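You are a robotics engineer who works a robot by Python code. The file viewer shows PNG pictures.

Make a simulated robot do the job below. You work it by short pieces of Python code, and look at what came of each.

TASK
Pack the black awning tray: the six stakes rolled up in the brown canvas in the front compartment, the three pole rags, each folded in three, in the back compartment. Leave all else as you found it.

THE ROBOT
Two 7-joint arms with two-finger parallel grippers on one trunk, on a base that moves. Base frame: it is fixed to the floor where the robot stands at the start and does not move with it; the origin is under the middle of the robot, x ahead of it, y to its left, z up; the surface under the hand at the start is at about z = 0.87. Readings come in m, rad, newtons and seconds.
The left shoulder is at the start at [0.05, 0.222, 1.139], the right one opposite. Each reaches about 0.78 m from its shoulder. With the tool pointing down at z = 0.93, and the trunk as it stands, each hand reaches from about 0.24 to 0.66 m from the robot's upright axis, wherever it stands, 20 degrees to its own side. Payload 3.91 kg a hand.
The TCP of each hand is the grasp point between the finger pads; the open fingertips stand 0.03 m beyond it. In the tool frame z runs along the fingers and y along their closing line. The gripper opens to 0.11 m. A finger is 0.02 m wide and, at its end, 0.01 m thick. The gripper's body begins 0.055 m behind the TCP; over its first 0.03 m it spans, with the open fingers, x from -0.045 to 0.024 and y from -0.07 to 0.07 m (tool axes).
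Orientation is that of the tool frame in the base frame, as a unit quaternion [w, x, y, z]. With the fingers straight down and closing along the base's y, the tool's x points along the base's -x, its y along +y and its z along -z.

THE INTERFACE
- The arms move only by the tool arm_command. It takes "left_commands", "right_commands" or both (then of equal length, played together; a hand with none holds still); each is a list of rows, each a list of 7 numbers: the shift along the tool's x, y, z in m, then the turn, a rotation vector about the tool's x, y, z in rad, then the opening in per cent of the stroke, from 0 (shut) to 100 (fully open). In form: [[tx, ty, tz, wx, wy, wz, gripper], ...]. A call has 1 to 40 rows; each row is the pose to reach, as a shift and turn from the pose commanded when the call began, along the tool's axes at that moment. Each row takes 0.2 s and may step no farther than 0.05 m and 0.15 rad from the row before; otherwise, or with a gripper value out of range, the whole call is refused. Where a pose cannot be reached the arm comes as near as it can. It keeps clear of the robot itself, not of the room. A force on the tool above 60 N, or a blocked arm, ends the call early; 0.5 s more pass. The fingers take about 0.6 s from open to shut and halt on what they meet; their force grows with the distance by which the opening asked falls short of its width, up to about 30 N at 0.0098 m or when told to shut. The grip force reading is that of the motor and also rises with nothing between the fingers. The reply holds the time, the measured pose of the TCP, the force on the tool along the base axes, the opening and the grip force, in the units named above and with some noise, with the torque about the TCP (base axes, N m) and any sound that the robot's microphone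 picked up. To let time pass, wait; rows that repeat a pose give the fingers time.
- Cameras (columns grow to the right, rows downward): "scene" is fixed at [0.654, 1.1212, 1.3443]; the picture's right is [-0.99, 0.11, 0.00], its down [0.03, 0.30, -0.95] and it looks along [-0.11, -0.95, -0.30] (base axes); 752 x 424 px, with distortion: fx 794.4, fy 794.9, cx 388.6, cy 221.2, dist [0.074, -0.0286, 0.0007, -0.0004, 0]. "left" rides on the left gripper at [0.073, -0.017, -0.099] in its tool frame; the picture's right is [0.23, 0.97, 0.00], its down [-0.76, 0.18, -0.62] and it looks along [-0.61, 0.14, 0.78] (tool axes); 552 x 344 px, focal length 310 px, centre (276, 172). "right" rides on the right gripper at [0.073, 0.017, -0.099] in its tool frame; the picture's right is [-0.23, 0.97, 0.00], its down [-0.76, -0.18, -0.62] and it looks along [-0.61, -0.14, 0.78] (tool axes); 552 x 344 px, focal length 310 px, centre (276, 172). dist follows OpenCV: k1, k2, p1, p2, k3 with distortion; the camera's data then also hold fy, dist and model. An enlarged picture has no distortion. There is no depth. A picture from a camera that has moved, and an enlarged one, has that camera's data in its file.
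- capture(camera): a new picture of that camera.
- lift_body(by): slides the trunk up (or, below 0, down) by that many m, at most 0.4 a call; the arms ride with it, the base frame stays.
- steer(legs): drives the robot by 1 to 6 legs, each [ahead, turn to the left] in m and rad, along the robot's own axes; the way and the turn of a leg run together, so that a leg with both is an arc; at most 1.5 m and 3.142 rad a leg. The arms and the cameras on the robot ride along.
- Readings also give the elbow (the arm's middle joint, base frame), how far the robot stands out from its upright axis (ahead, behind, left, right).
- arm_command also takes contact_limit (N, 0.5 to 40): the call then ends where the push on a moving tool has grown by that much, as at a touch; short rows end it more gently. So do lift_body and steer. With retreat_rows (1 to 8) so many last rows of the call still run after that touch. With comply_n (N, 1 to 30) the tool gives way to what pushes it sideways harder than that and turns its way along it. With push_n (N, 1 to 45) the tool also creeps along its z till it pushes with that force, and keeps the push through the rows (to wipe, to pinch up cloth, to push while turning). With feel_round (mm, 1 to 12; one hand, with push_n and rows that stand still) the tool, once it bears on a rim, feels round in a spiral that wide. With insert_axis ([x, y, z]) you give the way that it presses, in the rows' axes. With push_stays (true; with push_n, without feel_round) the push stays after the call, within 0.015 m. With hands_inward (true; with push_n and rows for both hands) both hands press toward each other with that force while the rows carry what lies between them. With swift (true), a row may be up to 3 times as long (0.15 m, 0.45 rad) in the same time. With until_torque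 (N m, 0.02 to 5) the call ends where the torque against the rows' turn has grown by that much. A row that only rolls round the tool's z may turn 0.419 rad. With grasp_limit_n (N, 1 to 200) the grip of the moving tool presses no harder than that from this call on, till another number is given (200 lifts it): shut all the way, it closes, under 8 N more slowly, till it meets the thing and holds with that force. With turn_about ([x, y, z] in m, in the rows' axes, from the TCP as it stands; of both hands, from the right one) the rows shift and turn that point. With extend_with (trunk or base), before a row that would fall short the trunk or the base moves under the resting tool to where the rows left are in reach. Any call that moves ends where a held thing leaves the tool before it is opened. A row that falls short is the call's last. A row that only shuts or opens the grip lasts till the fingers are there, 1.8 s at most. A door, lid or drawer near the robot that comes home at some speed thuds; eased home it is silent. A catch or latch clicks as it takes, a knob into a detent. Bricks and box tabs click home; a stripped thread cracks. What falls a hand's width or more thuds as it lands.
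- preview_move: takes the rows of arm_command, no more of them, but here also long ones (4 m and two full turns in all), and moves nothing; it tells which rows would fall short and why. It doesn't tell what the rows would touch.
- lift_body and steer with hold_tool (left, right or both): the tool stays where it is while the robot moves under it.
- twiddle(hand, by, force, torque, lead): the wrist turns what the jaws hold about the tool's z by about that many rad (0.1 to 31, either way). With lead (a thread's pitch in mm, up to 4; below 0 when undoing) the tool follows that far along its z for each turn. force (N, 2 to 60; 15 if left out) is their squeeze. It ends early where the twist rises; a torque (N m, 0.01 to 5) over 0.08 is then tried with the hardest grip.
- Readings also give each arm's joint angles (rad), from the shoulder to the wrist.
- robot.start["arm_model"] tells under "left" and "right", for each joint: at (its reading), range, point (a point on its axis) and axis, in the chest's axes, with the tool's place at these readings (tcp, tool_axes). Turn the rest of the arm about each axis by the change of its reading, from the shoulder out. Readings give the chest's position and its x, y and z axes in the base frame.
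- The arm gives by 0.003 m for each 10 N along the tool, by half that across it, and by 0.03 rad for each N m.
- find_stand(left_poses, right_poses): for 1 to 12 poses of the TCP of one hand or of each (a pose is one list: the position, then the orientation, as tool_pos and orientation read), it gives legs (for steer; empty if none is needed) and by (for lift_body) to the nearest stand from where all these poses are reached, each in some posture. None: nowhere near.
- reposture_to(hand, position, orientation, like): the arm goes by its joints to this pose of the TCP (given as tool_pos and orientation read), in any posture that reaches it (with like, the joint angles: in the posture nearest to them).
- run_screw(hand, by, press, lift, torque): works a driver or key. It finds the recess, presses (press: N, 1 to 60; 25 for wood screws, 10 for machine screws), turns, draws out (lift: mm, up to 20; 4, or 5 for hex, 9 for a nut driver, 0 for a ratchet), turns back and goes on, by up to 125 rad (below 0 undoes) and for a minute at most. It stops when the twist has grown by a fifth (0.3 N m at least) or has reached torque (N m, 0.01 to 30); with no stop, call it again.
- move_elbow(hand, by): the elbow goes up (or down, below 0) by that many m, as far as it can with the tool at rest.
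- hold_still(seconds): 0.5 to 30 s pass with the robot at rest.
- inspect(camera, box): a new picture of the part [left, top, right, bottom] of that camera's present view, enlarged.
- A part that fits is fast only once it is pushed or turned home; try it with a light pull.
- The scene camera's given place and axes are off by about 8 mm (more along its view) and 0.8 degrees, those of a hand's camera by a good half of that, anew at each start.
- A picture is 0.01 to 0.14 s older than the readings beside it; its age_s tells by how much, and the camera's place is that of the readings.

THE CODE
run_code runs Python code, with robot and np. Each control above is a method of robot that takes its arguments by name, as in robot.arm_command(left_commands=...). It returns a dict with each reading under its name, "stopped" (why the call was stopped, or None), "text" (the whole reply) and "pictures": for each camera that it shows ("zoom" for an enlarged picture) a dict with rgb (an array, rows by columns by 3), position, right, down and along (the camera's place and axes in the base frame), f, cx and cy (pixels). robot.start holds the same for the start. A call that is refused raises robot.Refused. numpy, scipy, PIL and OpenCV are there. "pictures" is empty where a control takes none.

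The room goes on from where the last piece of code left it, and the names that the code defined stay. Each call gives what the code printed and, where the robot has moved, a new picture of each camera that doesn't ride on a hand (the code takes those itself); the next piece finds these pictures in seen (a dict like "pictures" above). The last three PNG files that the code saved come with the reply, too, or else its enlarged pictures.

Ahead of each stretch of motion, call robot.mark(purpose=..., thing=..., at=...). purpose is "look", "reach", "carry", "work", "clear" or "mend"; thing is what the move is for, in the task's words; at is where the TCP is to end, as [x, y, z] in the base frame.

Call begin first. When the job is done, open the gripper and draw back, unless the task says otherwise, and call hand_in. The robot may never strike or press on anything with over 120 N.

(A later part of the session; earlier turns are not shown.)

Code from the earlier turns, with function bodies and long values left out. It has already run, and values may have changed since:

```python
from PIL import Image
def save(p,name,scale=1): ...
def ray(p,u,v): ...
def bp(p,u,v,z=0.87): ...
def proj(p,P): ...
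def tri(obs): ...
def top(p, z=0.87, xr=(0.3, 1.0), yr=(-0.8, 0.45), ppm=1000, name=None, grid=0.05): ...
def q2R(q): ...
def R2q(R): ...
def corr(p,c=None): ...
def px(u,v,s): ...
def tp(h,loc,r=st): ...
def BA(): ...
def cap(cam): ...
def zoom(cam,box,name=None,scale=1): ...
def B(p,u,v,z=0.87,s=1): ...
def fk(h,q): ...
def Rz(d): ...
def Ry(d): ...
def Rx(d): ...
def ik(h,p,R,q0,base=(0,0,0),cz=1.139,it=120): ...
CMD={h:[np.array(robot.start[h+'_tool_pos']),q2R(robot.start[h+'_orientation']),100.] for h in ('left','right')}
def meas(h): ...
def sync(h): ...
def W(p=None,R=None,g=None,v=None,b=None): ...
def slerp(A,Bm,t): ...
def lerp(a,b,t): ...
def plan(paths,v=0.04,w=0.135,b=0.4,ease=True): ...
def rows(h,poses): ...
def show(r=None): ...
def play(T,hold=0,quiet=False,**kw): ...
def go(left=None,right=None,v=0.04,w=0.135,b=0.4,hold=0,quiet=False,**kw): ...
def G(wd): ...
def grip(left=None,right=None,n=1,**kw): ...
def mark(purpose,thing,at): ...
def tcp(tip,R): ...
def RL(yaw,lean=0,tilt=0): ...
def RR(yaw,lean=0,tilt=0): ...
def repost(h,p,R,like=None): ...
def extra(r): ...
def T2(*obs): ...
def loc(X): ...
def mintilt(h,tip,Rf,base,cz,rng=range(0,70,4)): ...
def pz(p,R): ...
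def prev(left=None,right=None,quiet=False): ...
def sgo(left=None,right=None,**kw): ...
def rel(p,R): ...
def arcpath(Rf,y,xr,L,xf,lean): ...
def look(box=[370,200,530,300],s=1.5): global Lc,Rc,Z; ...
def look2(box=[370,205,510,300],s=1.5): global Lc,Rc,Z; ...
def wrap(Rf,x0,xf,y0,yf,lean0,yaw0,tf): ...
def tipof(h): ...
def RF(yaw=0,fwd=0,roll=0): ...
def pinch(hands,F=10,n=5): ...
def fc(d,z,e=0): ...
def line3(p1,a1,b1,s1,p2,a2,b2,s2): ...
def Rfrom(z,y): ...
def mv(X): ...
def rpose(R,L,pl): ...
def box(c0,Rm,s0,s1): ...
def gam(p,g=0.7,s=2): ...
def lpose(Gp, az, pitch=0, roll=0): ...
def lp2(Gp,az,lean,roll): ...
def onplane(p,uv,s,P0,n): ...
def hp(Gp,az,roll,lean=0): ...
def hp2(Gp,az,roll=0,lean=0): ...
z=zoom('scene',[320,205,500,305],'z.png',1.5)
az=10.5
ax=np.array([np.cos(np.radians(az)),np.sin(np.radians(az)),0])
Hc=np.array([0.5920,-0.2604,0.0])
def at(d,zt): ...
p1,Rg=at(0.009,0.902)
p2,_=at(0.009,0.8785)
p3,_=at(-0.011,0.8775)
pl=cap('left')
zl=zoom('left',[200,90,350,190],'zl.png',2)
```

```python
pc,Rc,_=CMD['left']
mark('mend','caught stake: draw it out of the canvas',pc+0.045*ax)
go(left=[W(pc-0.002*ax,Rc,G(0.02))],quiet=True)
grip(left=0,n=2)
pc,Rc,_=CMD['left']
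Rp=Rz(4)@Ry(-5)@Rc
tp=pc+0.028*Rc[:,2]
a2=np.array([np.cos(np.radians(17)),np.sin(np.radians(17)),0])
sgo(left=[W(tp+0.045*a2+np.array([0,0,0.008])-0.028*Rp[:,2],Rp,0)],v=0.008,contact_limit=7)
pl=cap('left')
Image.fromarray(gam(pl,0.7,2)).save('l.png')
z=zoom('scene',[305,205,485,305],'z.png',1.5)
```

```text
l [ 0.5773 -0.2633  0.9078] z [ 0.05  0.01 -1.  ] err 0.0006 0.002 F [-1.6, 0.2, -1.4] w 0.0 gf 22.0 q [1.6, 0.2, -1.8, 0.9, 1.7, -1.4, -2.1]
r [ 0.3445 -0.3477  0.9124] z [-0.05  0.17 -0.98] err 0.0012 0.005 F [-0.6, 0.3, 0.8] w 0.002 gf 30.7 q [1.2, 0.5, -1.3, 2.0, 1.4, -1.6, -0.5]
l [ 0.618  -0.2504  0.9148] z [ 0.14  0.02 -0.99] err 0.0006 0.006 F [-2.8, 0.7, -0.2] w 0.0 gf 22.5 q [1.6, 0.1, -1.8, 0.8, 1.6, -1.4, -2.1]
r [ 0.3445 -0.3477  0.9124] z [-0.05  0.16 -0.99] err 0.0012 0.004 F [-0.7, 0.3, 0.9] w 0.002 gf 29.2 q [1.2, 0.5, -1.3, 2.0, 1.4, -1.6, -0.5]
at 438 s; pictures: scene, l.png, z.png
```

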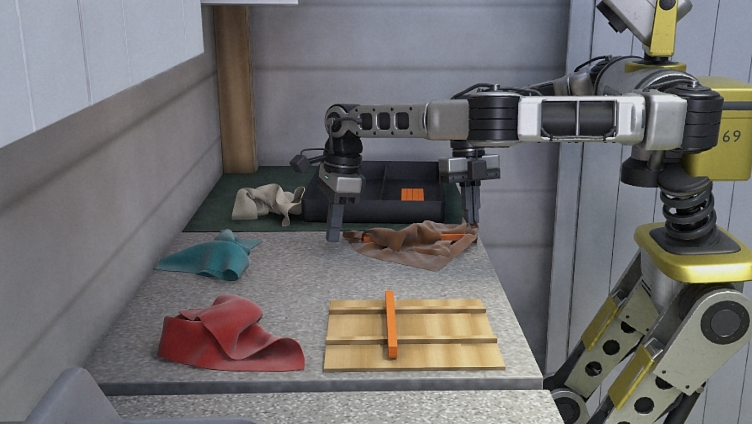

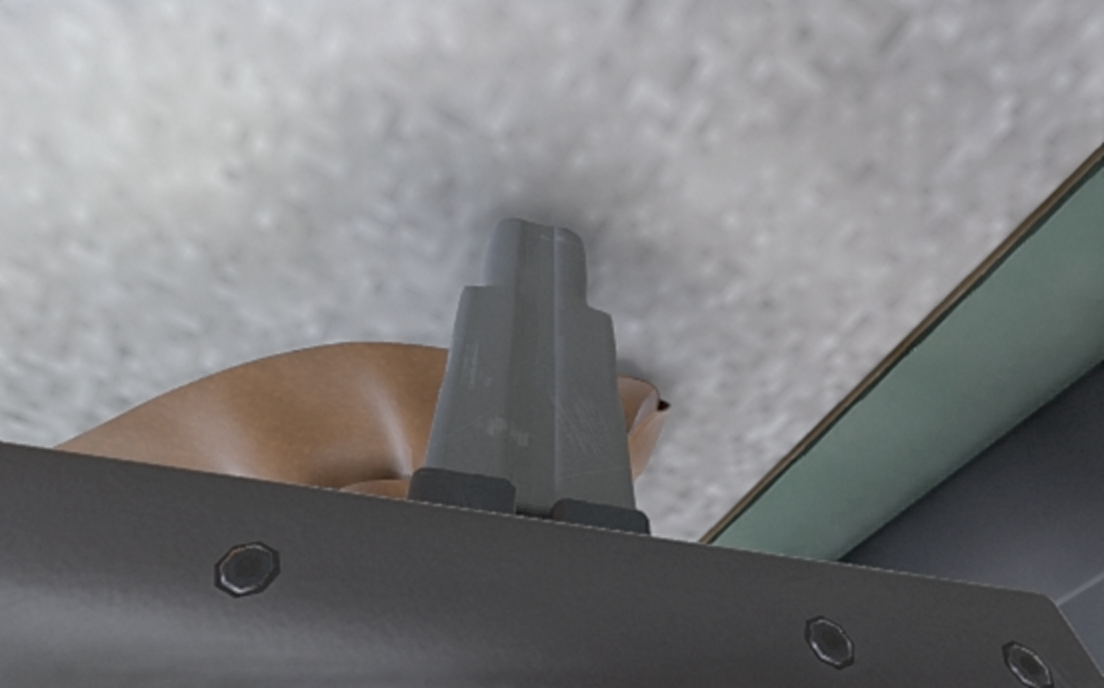

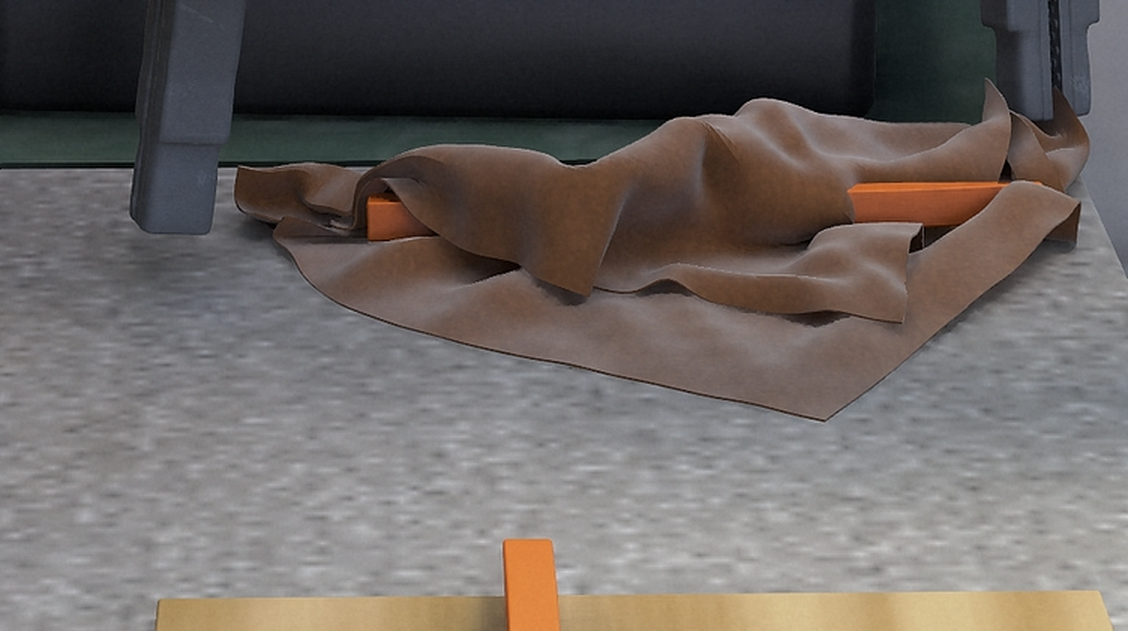

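```python
pr=cap('right')
Image.fromarray(gam(pr,0.7,2)).save('r.png')
z2=zoom('scene',[335,215,415,260],'z2.png',1.5)
z3=zoom('scene',[405,210,485,255],'z3.png',1.5)
Image.fromarray(gam(z2,0.7,1.5)).save('z2.png');Image.fromarray(gam(z3,0.7,1.5)).save('z3.png')
```

```text
at 438 s; pictures: r.png, z2.png, z3.png
```

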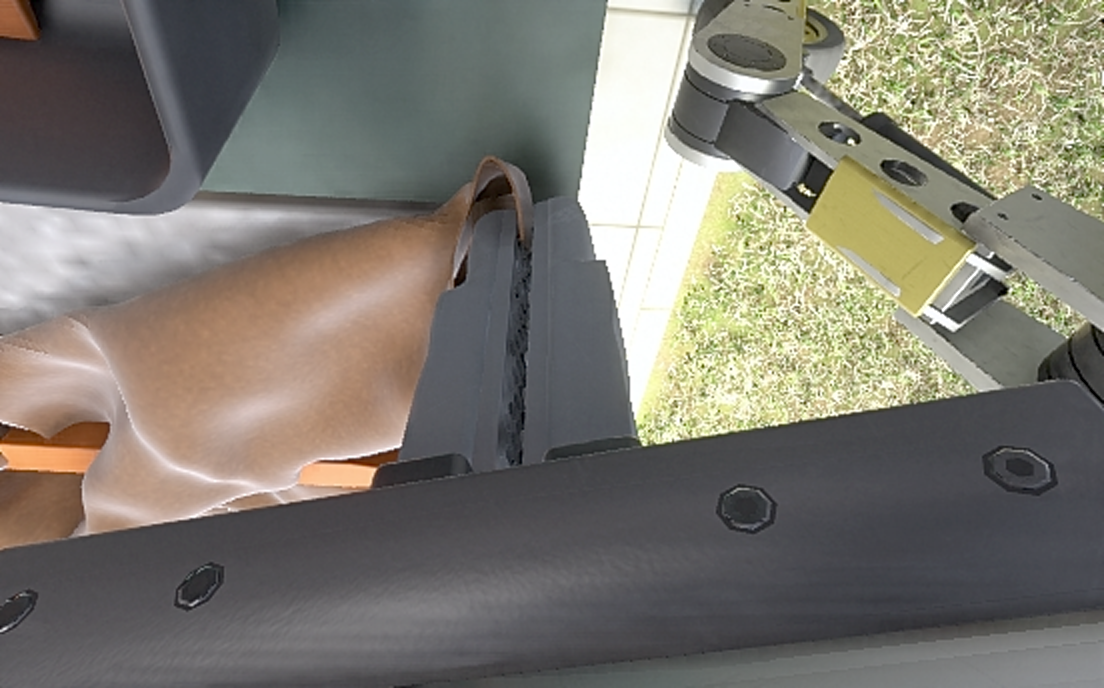

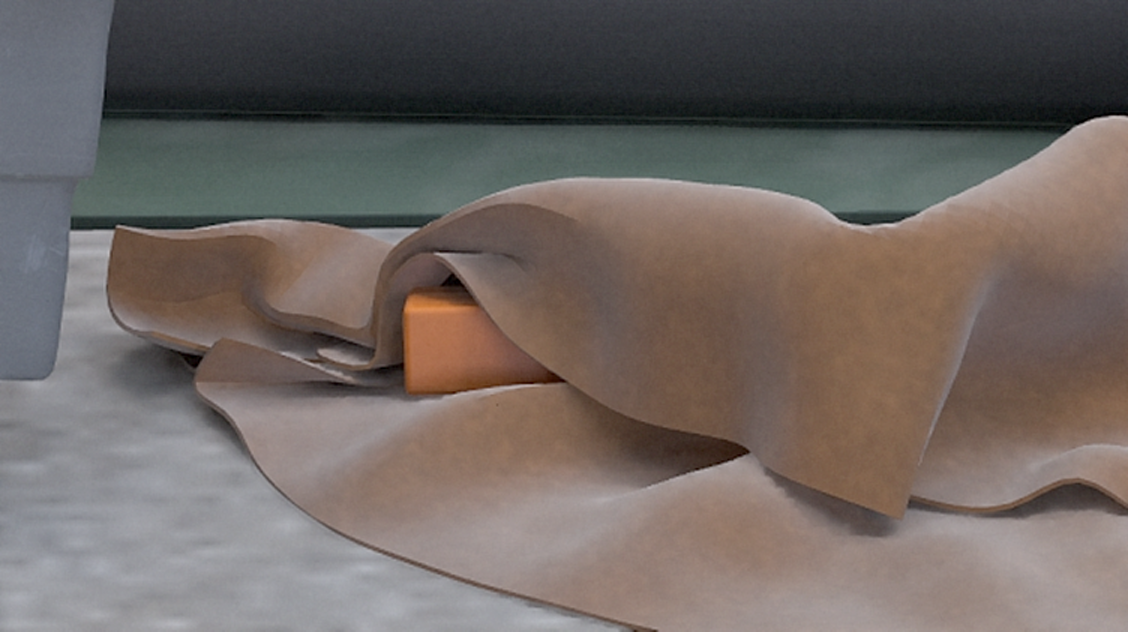

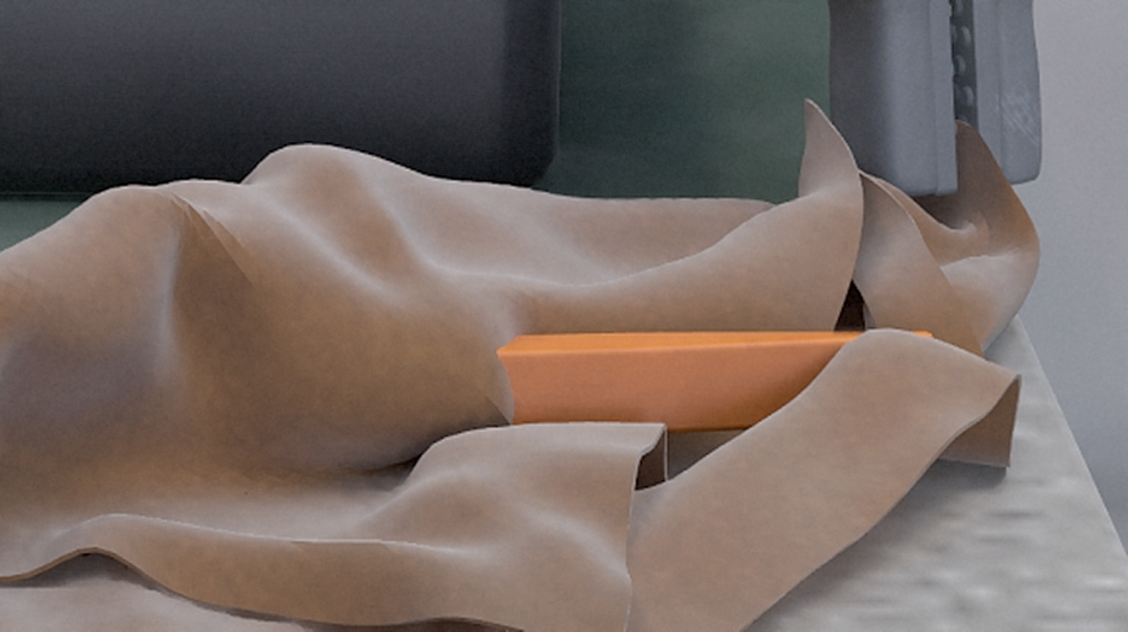

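```python
print('pierce',T2((z3,500,352,1.5),(pr,300,478,2)),B(z3,500,352,0.886,1.5),B(z3,930,334,0.886,1.5))
print('head',B(z2,408,308,0.884,1.5),B(z2,408,393,0.872,1.5))
print('C',B(z2,115,228,0.885,1.5),B(z2,108,305,0.875,1.5))
print(B(pr,300,478,0.886,2),B(pr,395,455,0.886,2),B(pr,0,445,0.886,2),B(pr,100,450,0.886,2))
for yaw in (-75,-80,100,105):
    R=RR(yaw,0,0); print(yaw,R[:,0].round(2),R[:,1].round(2))
```

```text
pierce (array([ 0.4207, -0.2502,  0.888 ]), array([0.0008, 0.0008])) [ 0.4203 -0.2569  0.886 ] [ 0.3626 -0.2594  0.886 ]
head [ 0.561  -0.2647  0.884 ] [ 0.561  -0.2655  0.872 ]
C [ 0.5978 -0.2988  0.885 ] [ 0.5989 -0.2965  0.875 ]
[ 0.4212 -0.2469  0.886 ] [ 0.3882 -0.26    0.886 ] [ 0.5026 -0.2693  0.886 ] [ 0.4758 -0.2657  0.886 ]
-75 [-0.97 -0.26  0.  ] [-0.26  0.97  0.  ]
-80 [-0.98 -0.17  0.  ] [-0.17  0.98  0.  ]
100 [0.98 0.17 0.  ] [ 0.17 -0.98  0.  ]
105 [0.97 0.26 0.  ] [ 0.26 -0.97  0.  ]
at 438 s; pictures: none, as the robot has not moved
```

```python
pr0,Rr0,_=CMD['right']
RRt=RR(-95,0,0)
pT=tcp(np.array([0.392,-0.255,0.925]),RRt)
pLc,RLc=hp2(np.array([0.592,-0.288,0.915]),-20,0,8)
mark('mend','caught stake: reach for its bare end, and for the canvas corner',pT)
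sgo(right=[W(pr0,Rr0,G(0.016)),W(pr0+np.array([0,0,0.04]),Rr0,G(0.02)),W(pT,RRt,G(0.03))],
    left=[W(CMD['left'][0]+np.array([-0.003,-0.005,0.022]),None,G(0.02)),W(pLc,RLc,G(0.035))],v=0.03)
pl=cap('left'); pr=cap('right')
Image.fromarray(gam(pl,0.7,2)).save('l.png')
Image.fromarray(gam(pr,0.7,2)).save('r.png')
z=zoom('scene',[320,205,500,305],'z.png',1.5)
```

```text
Traceback (most recent call last):
  File "code156", line 6, in <module>
    sgo(right=[W(pr0,Rr0,G(0.016)),W(pr0+np.array([0,0,0.04]),Rr0,G(0.02)),W(pT,RRt,G(0.03))],
    ~~~^^^^^^^^^^^^^^^^^^^^^^^^^^^^^^^^^^^^^^^^^^^^^^^^^^^^^^^^^^^^^^^^^^^^^^^^^^^^^^^^^^^^^^^
  File "code24", line 14, in sgo
    if not prev(left,right,True): raise Exception('out of reach')
           ~~~~^^^^^^^^^^^^^^^^^
  File "code24", line 9, in prev
    t=robot.preview_move(**a)['text']
      ~~~~~~~~~~~~~~~~~~^^^^^
Refused: give rows for one hand, or as many for the one as for the other
at 438 s; pictures: none, as the robot has not moved
```

```python
pl0,Rl0,_=CMD['left']
pLm=(pl0+pLc)/2+np.array([0,0,0.012])
sgo(right=[W(pr0,Rr0,G(0.016)),W(pr0+np.array([0,0,0.04]),Rr0,G(0.02)),W(pT,RRt,G(0.03))],
    left=[W(pl0+np.array([0,0,0.004]),None,G(0.008)),W(pLm,slerp(Rl0,RLc,0.3),G(0.02)),W(pLc,RLc,G(0.035))],v=0.03)
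pl=cap('left'); pr=cap('right')
Image.fromarray(gam(pl,0.7,2)).save('l.png')
Image.fromarray(gam(pr,0.7,2)).save('r.png')
z=zoom('scene',[320,205,500,305],'z.png',1.5)
```

```text
l [ 0.5873 -0.2864  0.9427] z [ 0.14 -0.05 -0.99] err 0.0011 0.005 F [0.3, 0.1, -0.6] w 0.0338 gf 0.1 q [1.6, 0.1, -1.7, 1.0, 1.6, -1.4, -2.6]
r [ 0.3917 -0.2549  0.9538] z [ 0.  0. -1.] err 0.0012 0.003 F [-1.1, -2.2, 1.2] w 0.028 gf 0.0 q [1.4, 0.1, -1.4, 1.6, 1.4, -1.8, 1.5]
at 442 s; pictures: scene, l.png, r.png, z.png
```

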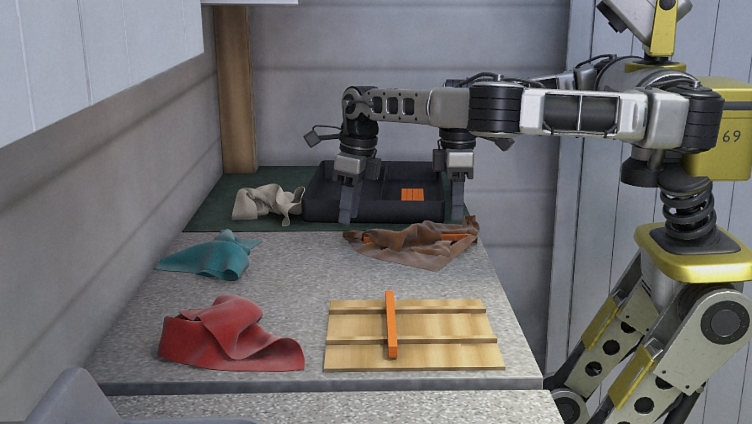

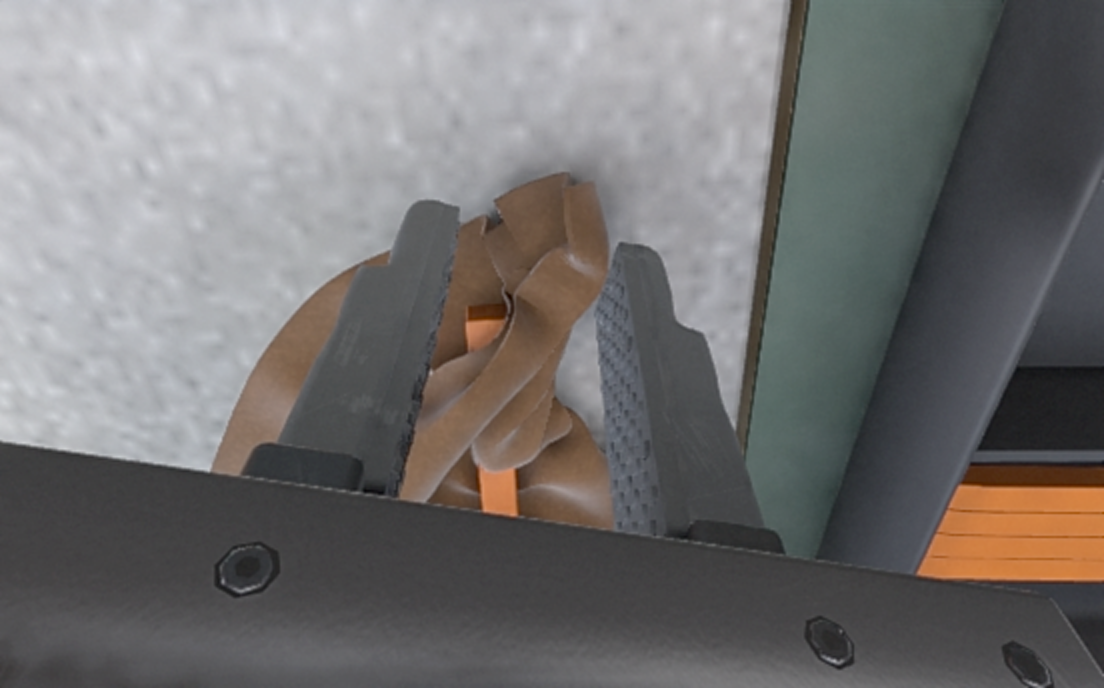

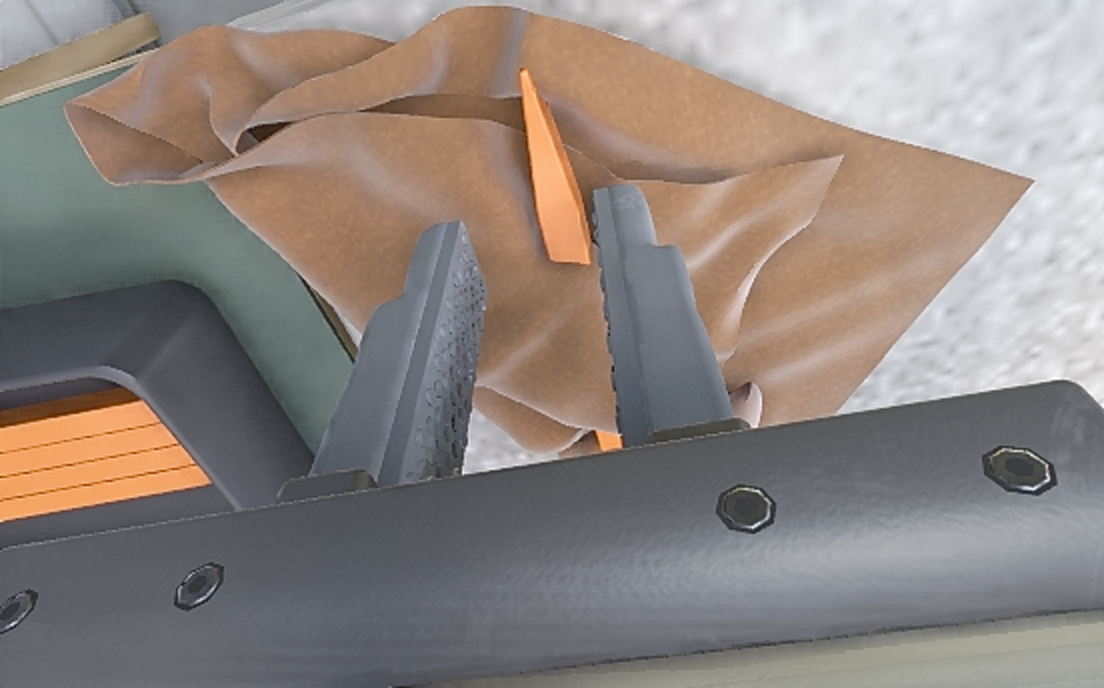

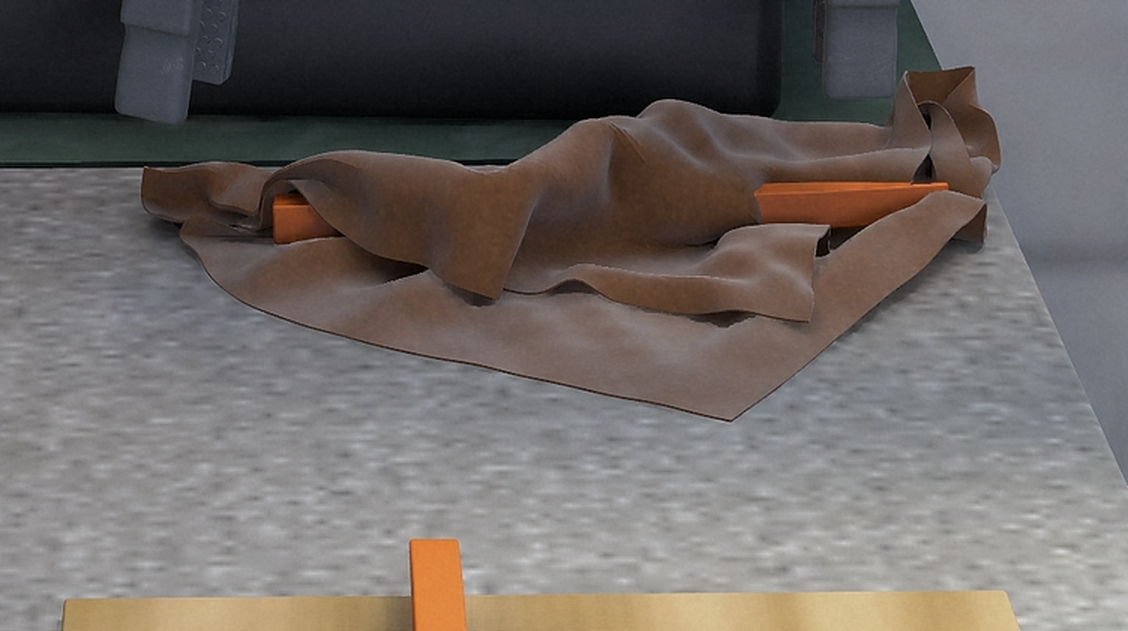

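```python
print('tip',T2((z,947,185,1.5),(pr,524,70,2)))
print('pierce+y',T2((z,755,191,1.5),(pr,589,263,2)))
for uv in [(524,70),(537,205),(580,203),(550,261),(589,263),(600,435),(620,435)]: print(uv,B(pr,*uv,0.888,2))
print('C',T2((z,143,168,1.5),(pl,596,184,2)),T2((z,143,203,1.5),(pl,497,200,2)))
for uv in [(497,200),(570,175),(598,185),(608,255),(485,220),(520,290),(468,320),(505,320),(480,470),(515,470)]: print(uv,B(pl,*uv,0.880,2),B(pl,*uv,0.885,2))
```

```text
tip (array([ 0.3643, -0.2497,  0.8885]), array([0.0004, 0.0004]))
pierce+y (array([ 0.4214, -0.2499,  0.8882]), array([0.0003, 0.0003]))
(524, 70) [ 0.364  -0.2496  0.888 ]
(537, 205) [ 0.3986 -0.2584  0.888 ]
(580, 203) [ 0.4018 -0.2468  0.888 ]
(550, 261) [ 0.4169 -0.2607  0.888 ]
(589, 263) [ 0.4212 -0.2498  0.888 ]
(600, 435) [ 0.4936 -0.2667  0.888 ]
(620, 435) [ 0.4959 -0.2597  0.888 ]
C (array([ 0.5974, -0.3041,  0.8831]), array([0.0006, 0.0006])) (array([ 0.5973, -0.2779,  0.8812]), array([0.002, 0.002]))
(497, 200) [ 0.5949 -0.2779  0.88  ] [ 0.5964 -0.2784  0.885 ]
(570, 175) [ 0.599  -0.2978  0.88  ] [ 0.6004 -0.2977  0.885 ]
(598, 185) [ 0.5955 -0.3049  0.88  ] [ 0.597  -0.3046  0.885 ]
(608, 255) [ 0.5754 -0.3061  0.88  ] [ 0.5775 -0.3057  0.885 ]
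(485, 220) [ 0.5898 -0.2738  0.88  ] [ 0.5915 -0.2744  0.885 ]
(520, 290) [ 0.568  -0.2802  0.88  ] [ 0.5703 -0.2806  0.885 ]
(468, 320) [ 0.5603 -0.2636  0.88  ] [ 0.5629 -0.2645  0.885 ]
(505, 320) [ 0.5589 -0.2744  0.88  ] [ 0.5615 -0.2749  0.885 ]
(480, 470) [ 0.5025 -0.2568  0.88  ] [ 0.5069 -0.258   0.885 ]
(515, 470) [ 0.5007 -0.2687  0.88  ] [ 0.5052 -0.2694  0.885 ]
at 442 s; pictures: none, as the robot has not moved
```

```python
RRt=RR(-95.9,0,0)
gR=np.array([0.4092,-0.2544,0.8795])
pLp,RLp=hp2(np.array([0.588,-0.291,0.8745]),-15,0,6)
mark('mend','caught stake: grip its bare end',tcp(gR,RRt))
sgo(right=[W(tcp(gR+np.array([-0.002,0,0.022]),RRt),RRt,G(0.022)),W(tcp(gR,RRt),RRt,G(0.022),v=0.012)],
    left=[W(pLp+np.array([0,0,0.02]),RLp,G(0.04)),W(pLp,RLp,G(0.04))],v=0.025,hold=1)
pl=cap('left'); pr=cap('right')
Image.fromarray(gam(pl,0.7,2)).save('l.png')
zr=zoom('right',[190,70,350,170]); Image.fromarray(gam(zr,0.7,2)).save('r.png')
z=zoom('scene',[320,205,500,305],'z.png',1.5)
```

```text
l [ 0.5845 -0.29    0.9019] z [ 0.1  -0.03 -0.99] err 0.0008 0.006 F [-1.6, 1.3, 0.1] w 0.04 gf 0.1 q [1.6, 0.1, -1.7, 0.9, 1.6, -1.3, -2.5]
r [ 0.4097 -0.2544  0.9085] z [-0. -0. -1.] err 0.0011 0.004 F [-1.5, 0.3, 3.1] w 0.022 gf 0.6 q [1.3, 0.1, -1.4, 1.5, 1.3, -1.7, 1.4]
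at 445 s; pictures: scene, l.png, r.png, z.png
```

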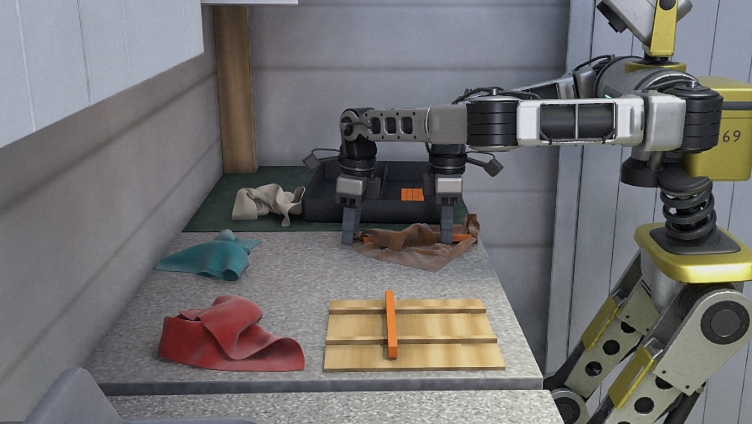

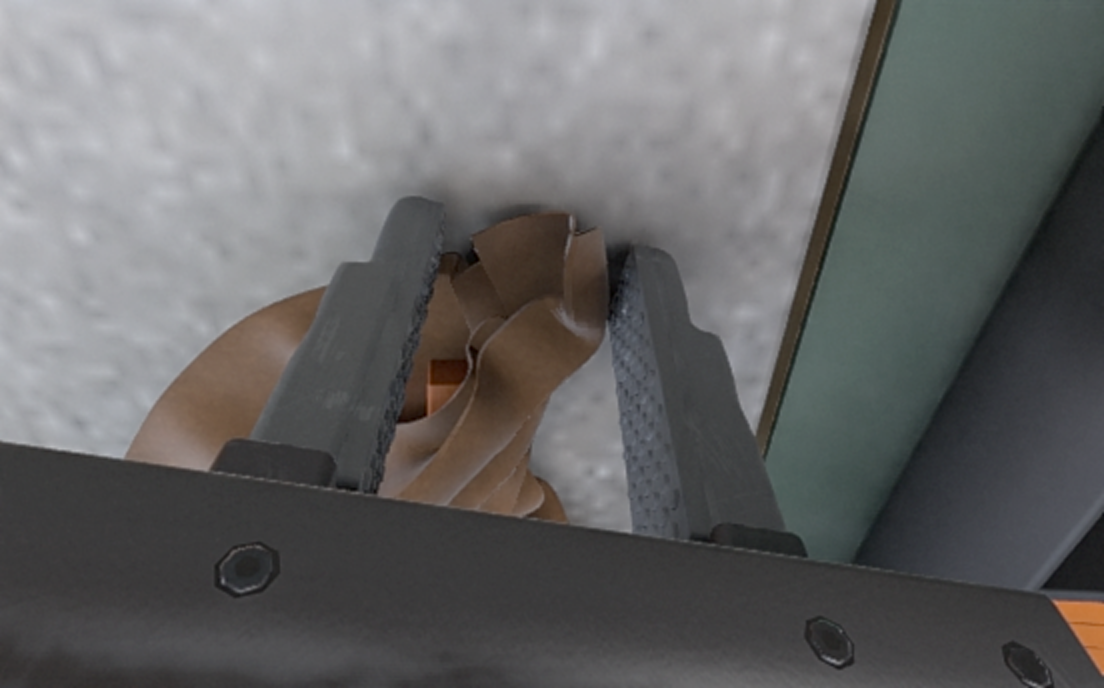

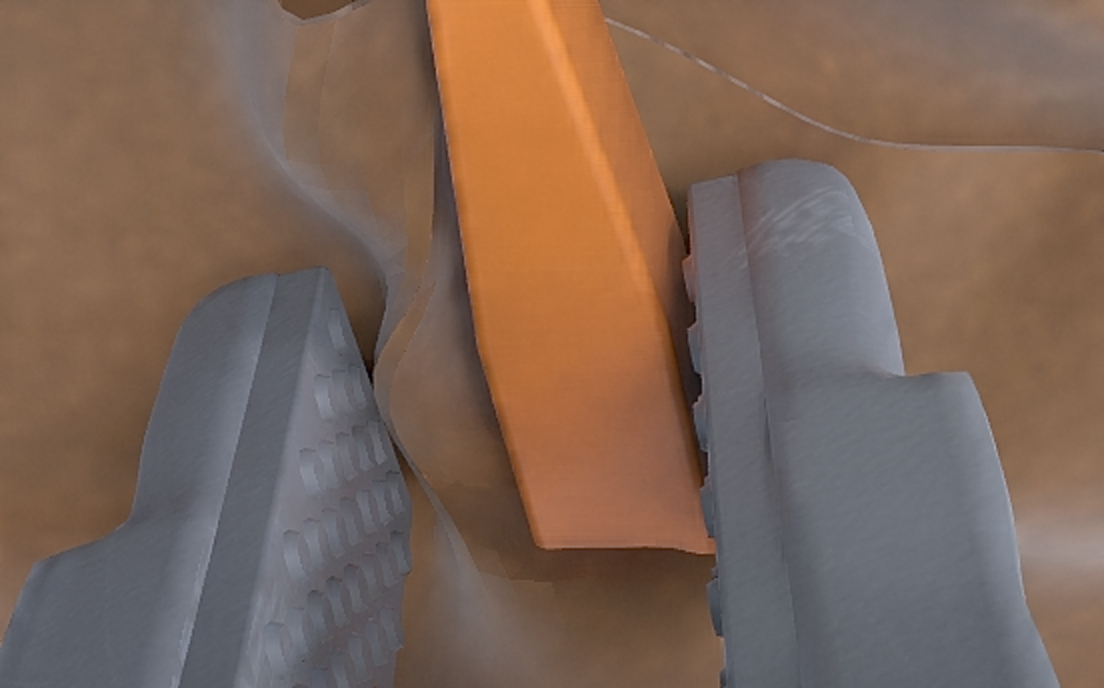

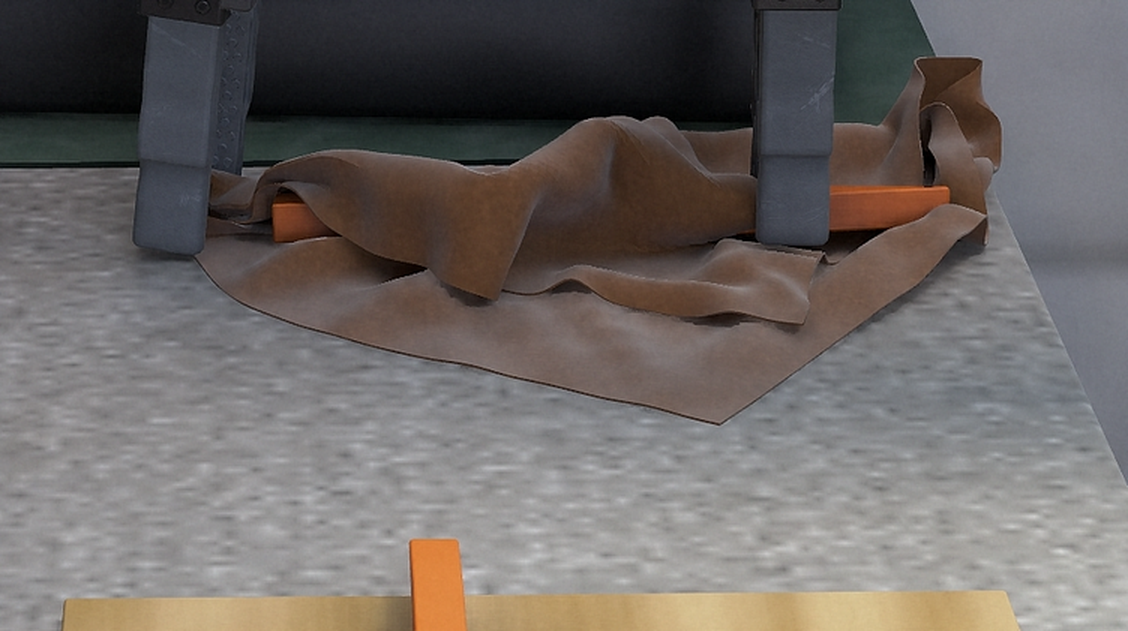

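```python
grip(left=0,right=0,n=2)
zr=zoom('right',[190,70,350,170]); Image.fromarray(gam(zr,0.7,2)).save('r.png')
pl=cap('left');Image.fromarray(gam(pl,0.7,2)).save('l.png')
```

```text
l [ 0.5846 -0.2898  0.9026] z [ 0.1  -0.03 -0.99] err 0.0008 0.007 F [-1.5, 1.3, 0.4] w 0.0075 gf 20.9 q [1.6, 0.1, -1.7, 0.9, 1.6, -1.3, -2.5]
r [ 0.4094 -0.2543  0.9086] z [-0.   -0.01 -1.  ] err 0.0009 0.012 F [-0.6, 0.0, 2.8] w 0.0132 gf 30.3 q [1.3, 0.1, -1.4, 1.5, 1.3, -1.7, 1.4]
at 448 s; pictures: scene, r.png, l.png
```

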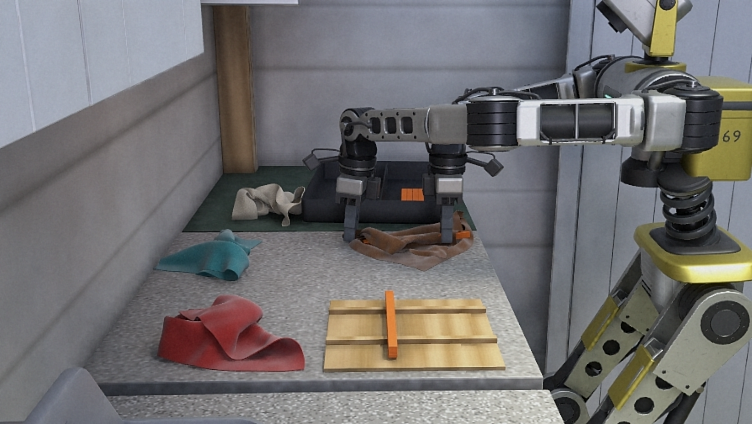

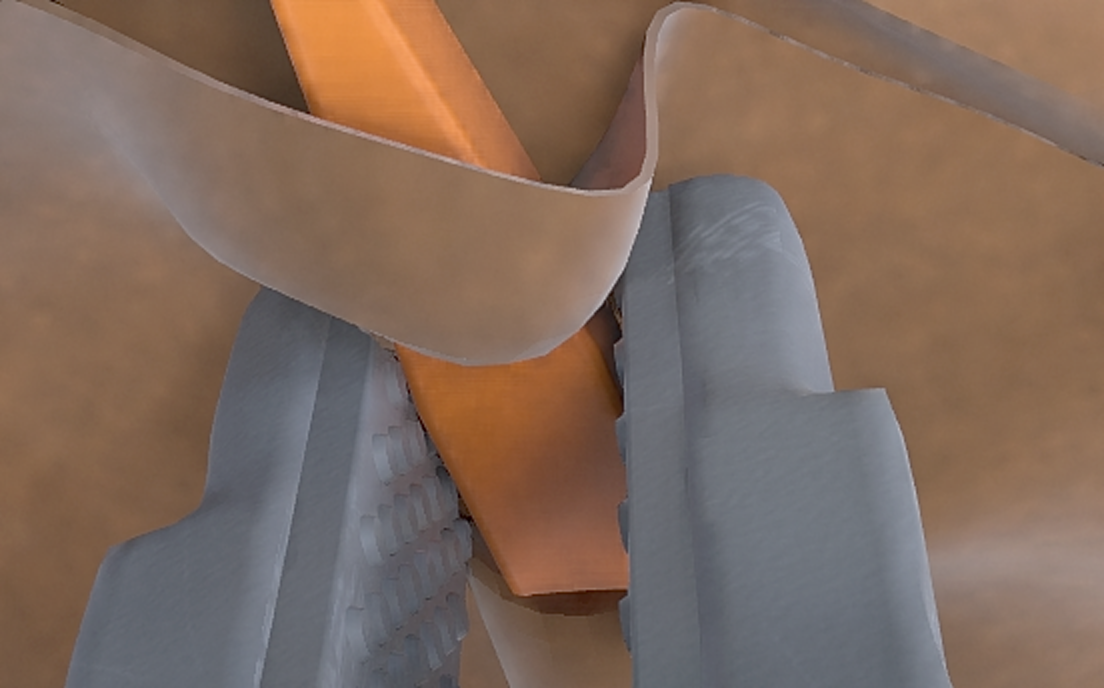

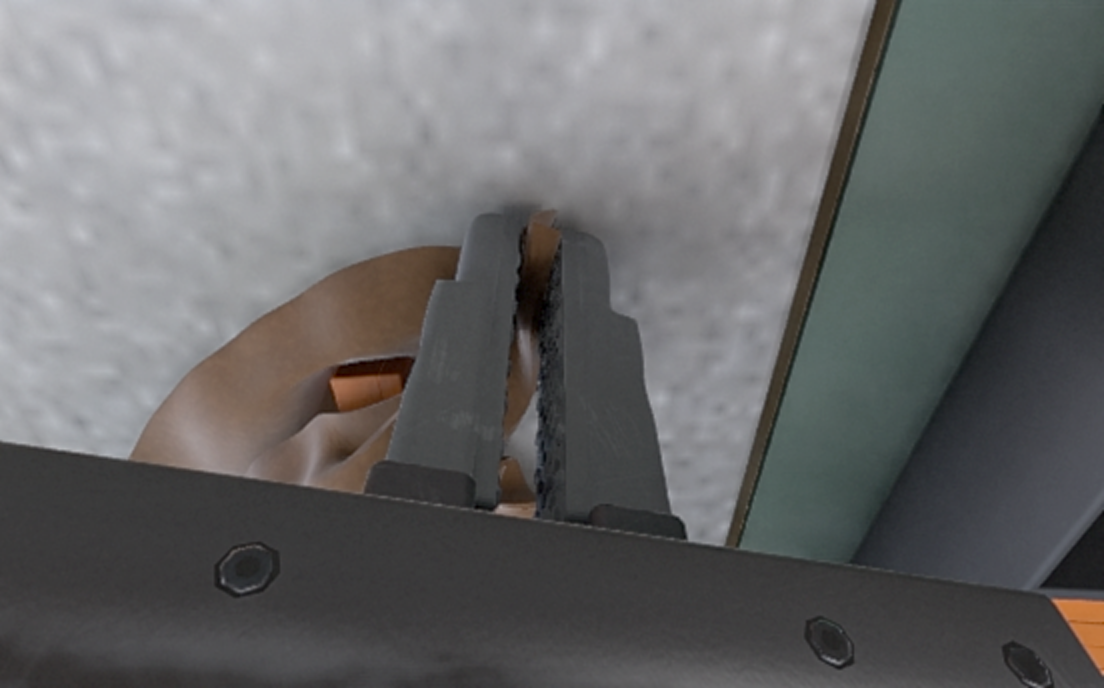

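```python
pr=cap('right');Image.fromarray(gam(pr,0.7,2)).save('r.png')
z=zoom('scene',[335,205,490,292]);Image.fromarray(gam(z,0.7,1.5)).save('z.png')
z3=zoom('scene',[415,210,485,250]);Image.fromarray(gam(z3,0.7,1.5)).save('z3.png')
```

```text
at 456 s; pictures: r.png, z.png, z3.png
```

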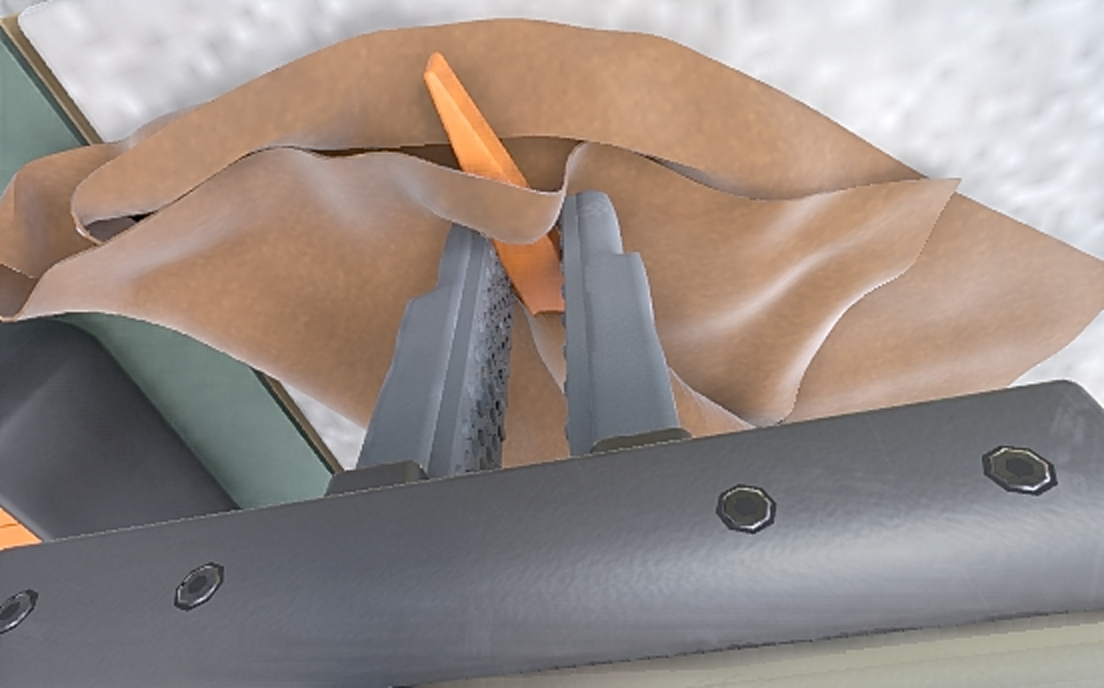

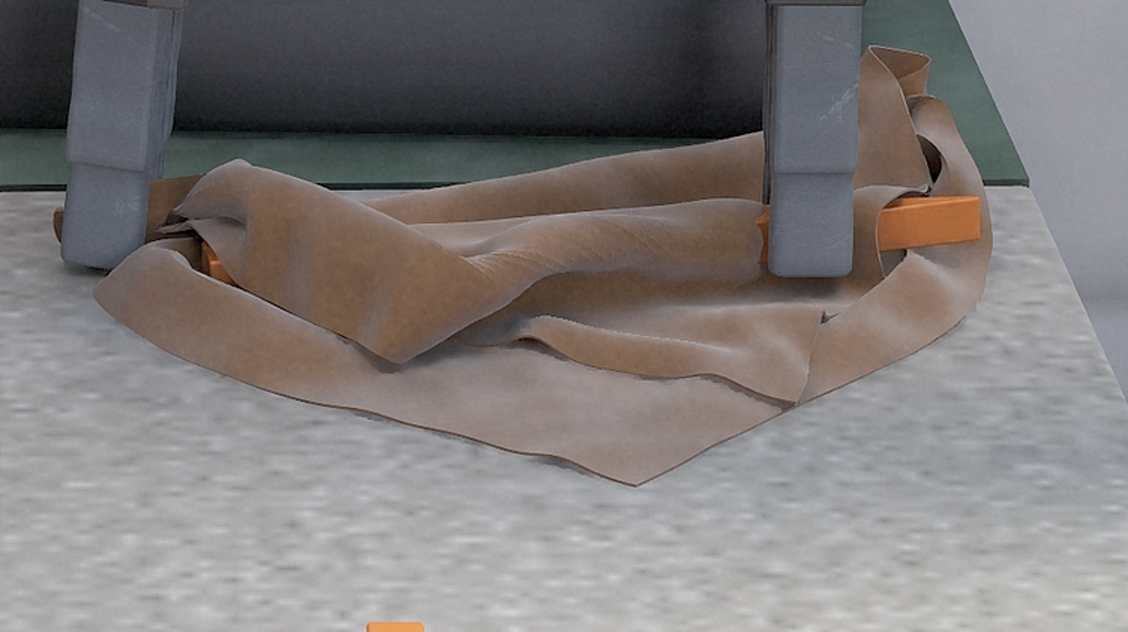

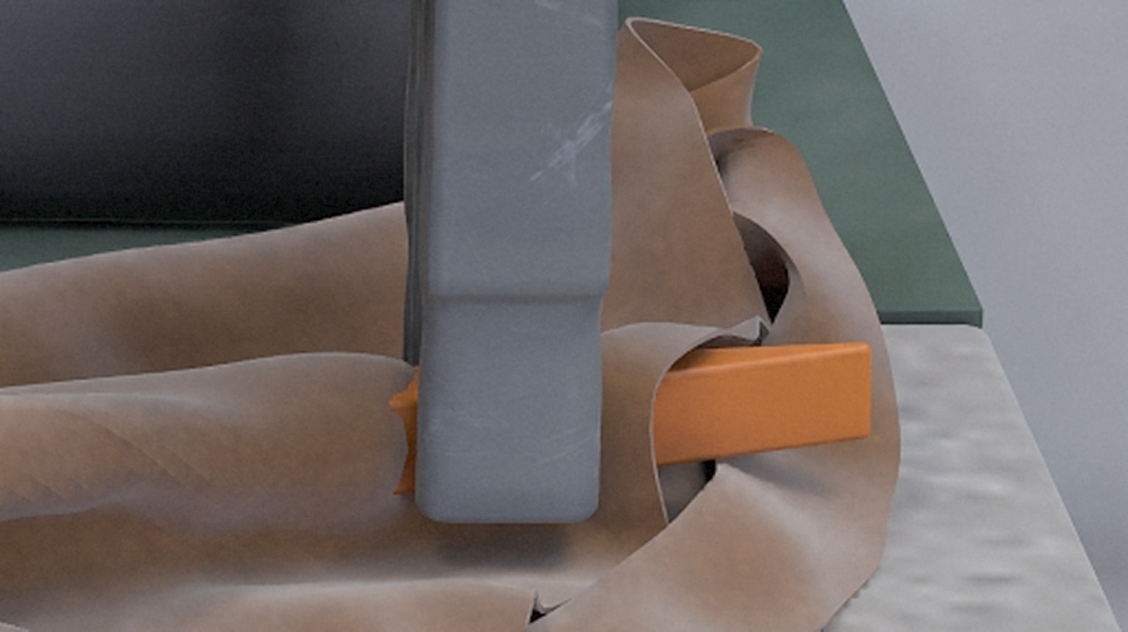

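```python
print(T2((z3,870,345,1.5),(pr,434,56,2)), B(z,208,262,0.884,1.5))
pr0,Rr0,_=CMD['right']; pl0,Rl0,_=CMD['left']
tr0=tipof('right'); tl0=tipof('left')
def pose(s):
    th=70*s; Rzz=Rz(th)
    tr=tr0+s*(np.array([0.47,-0.295,0.8795])-tr0)+np.array([0,0,0.016*min(1,1.5*s)])
    Rr=Rzz@Ry(-13*min(1,1.3*s))@Rr0
    tl=tr+Rzz@(tl0-tr0); tl[2]=0.8725+0.008*min(1,2*s)
    Rl=Rz(th*1.05)@Ry(12*s)@Rl0
    return W(tcp(tl,Rl),Rl,0),W(tcp(tr,Rr),Rr,0)
Ws=[pose(s) for s in (0.25,0.5,0.75,1.0)]
for a,b in Ws: print(a['p'].round(3),a['R'][:,2].round(2),b['p'].round(3),b['R'][:,2].round(2))
prev([a for a,b in Ws],[b for a,b in Ws])
```

```text
(array([ 0.365 , -0.2576,  0.8901]), array([0.0013, 0.0013])) [ 0.5635 -0.2411  0.884 ]
[ 0.604 -0.245  0.906] [ 0.05 -0.01 -1.  ] [ 0.422 -0.265  0.915] [ 0.07  0.02 -1.  ]
[ 0.607 -0.201  0.91 ] [ 0.01 -0.02 -1.  ] [ 0.436 -0.277  0.921] [ 0.12  0.08 -0.99]
[ 0.593 -0.163  0.91 ] [-0.01 -0.06 -1.  ] [ 0.451 -0.29   0.925] [ 0.13  0.17 -0.98]
[ 0.566 -0.136  0.91 ] [-0.   -0.11 -0.99] [ 0.468 -0.301  0.925] [ 0.08  0.21 -0.97]
every row is in reach
at 461 s; pictures: scene
```

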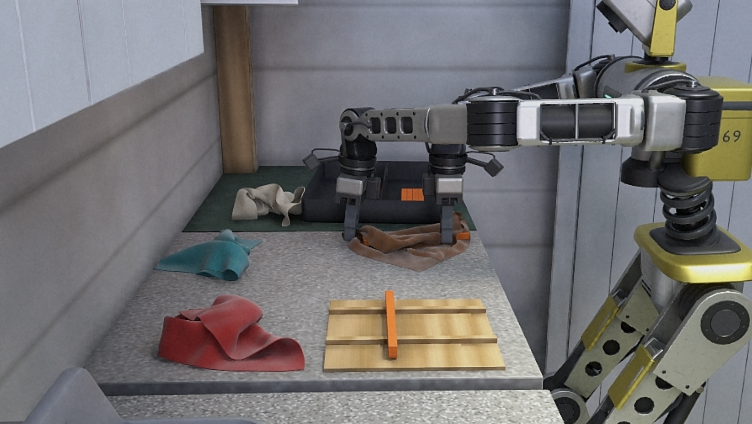

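```python
mark('mend','caught stake: turn it between the hands, head raised',Ws[-1][1]['p'])
go([a for a,b in Ws],[b for a,b in Ws],v=0.025,w=0.11)
pl=cap('left'); pr=cap('right')
Image.fromarray(gam(pl,0.7,2)).save('l.png')
Image.fromarray(gam(pr,0.7,2)).save('r.png')
z=zoom('scene',[335,200,505,296]);Image.fromarray(gam(z,0.7,1.5)).save('z.png')
```

```text
l [ 0.5649 -0.136   0.9105] z [ 0.   -0.11 -0.99] err 0.0009 0.006 F [0.7, -0.2, 0.7] w 0.0035 gf 8.7 q [1.6, 0.6, -1.8, 1.3, 1.7, -1.3, -1.3]
r [ 0.4681 -0.302   0.9237] z [ 0.08  0.21 -0.97] err 0.0013 0.005 F [-2.5, 0.0, -0.4] w 0.0143 gf 29.8 q [1.4, 0.3, -1.4, 1.5, 1.4, -1.4, -0.0]
at 468 s; pictures: scene, l.png, r.png, z.png
```

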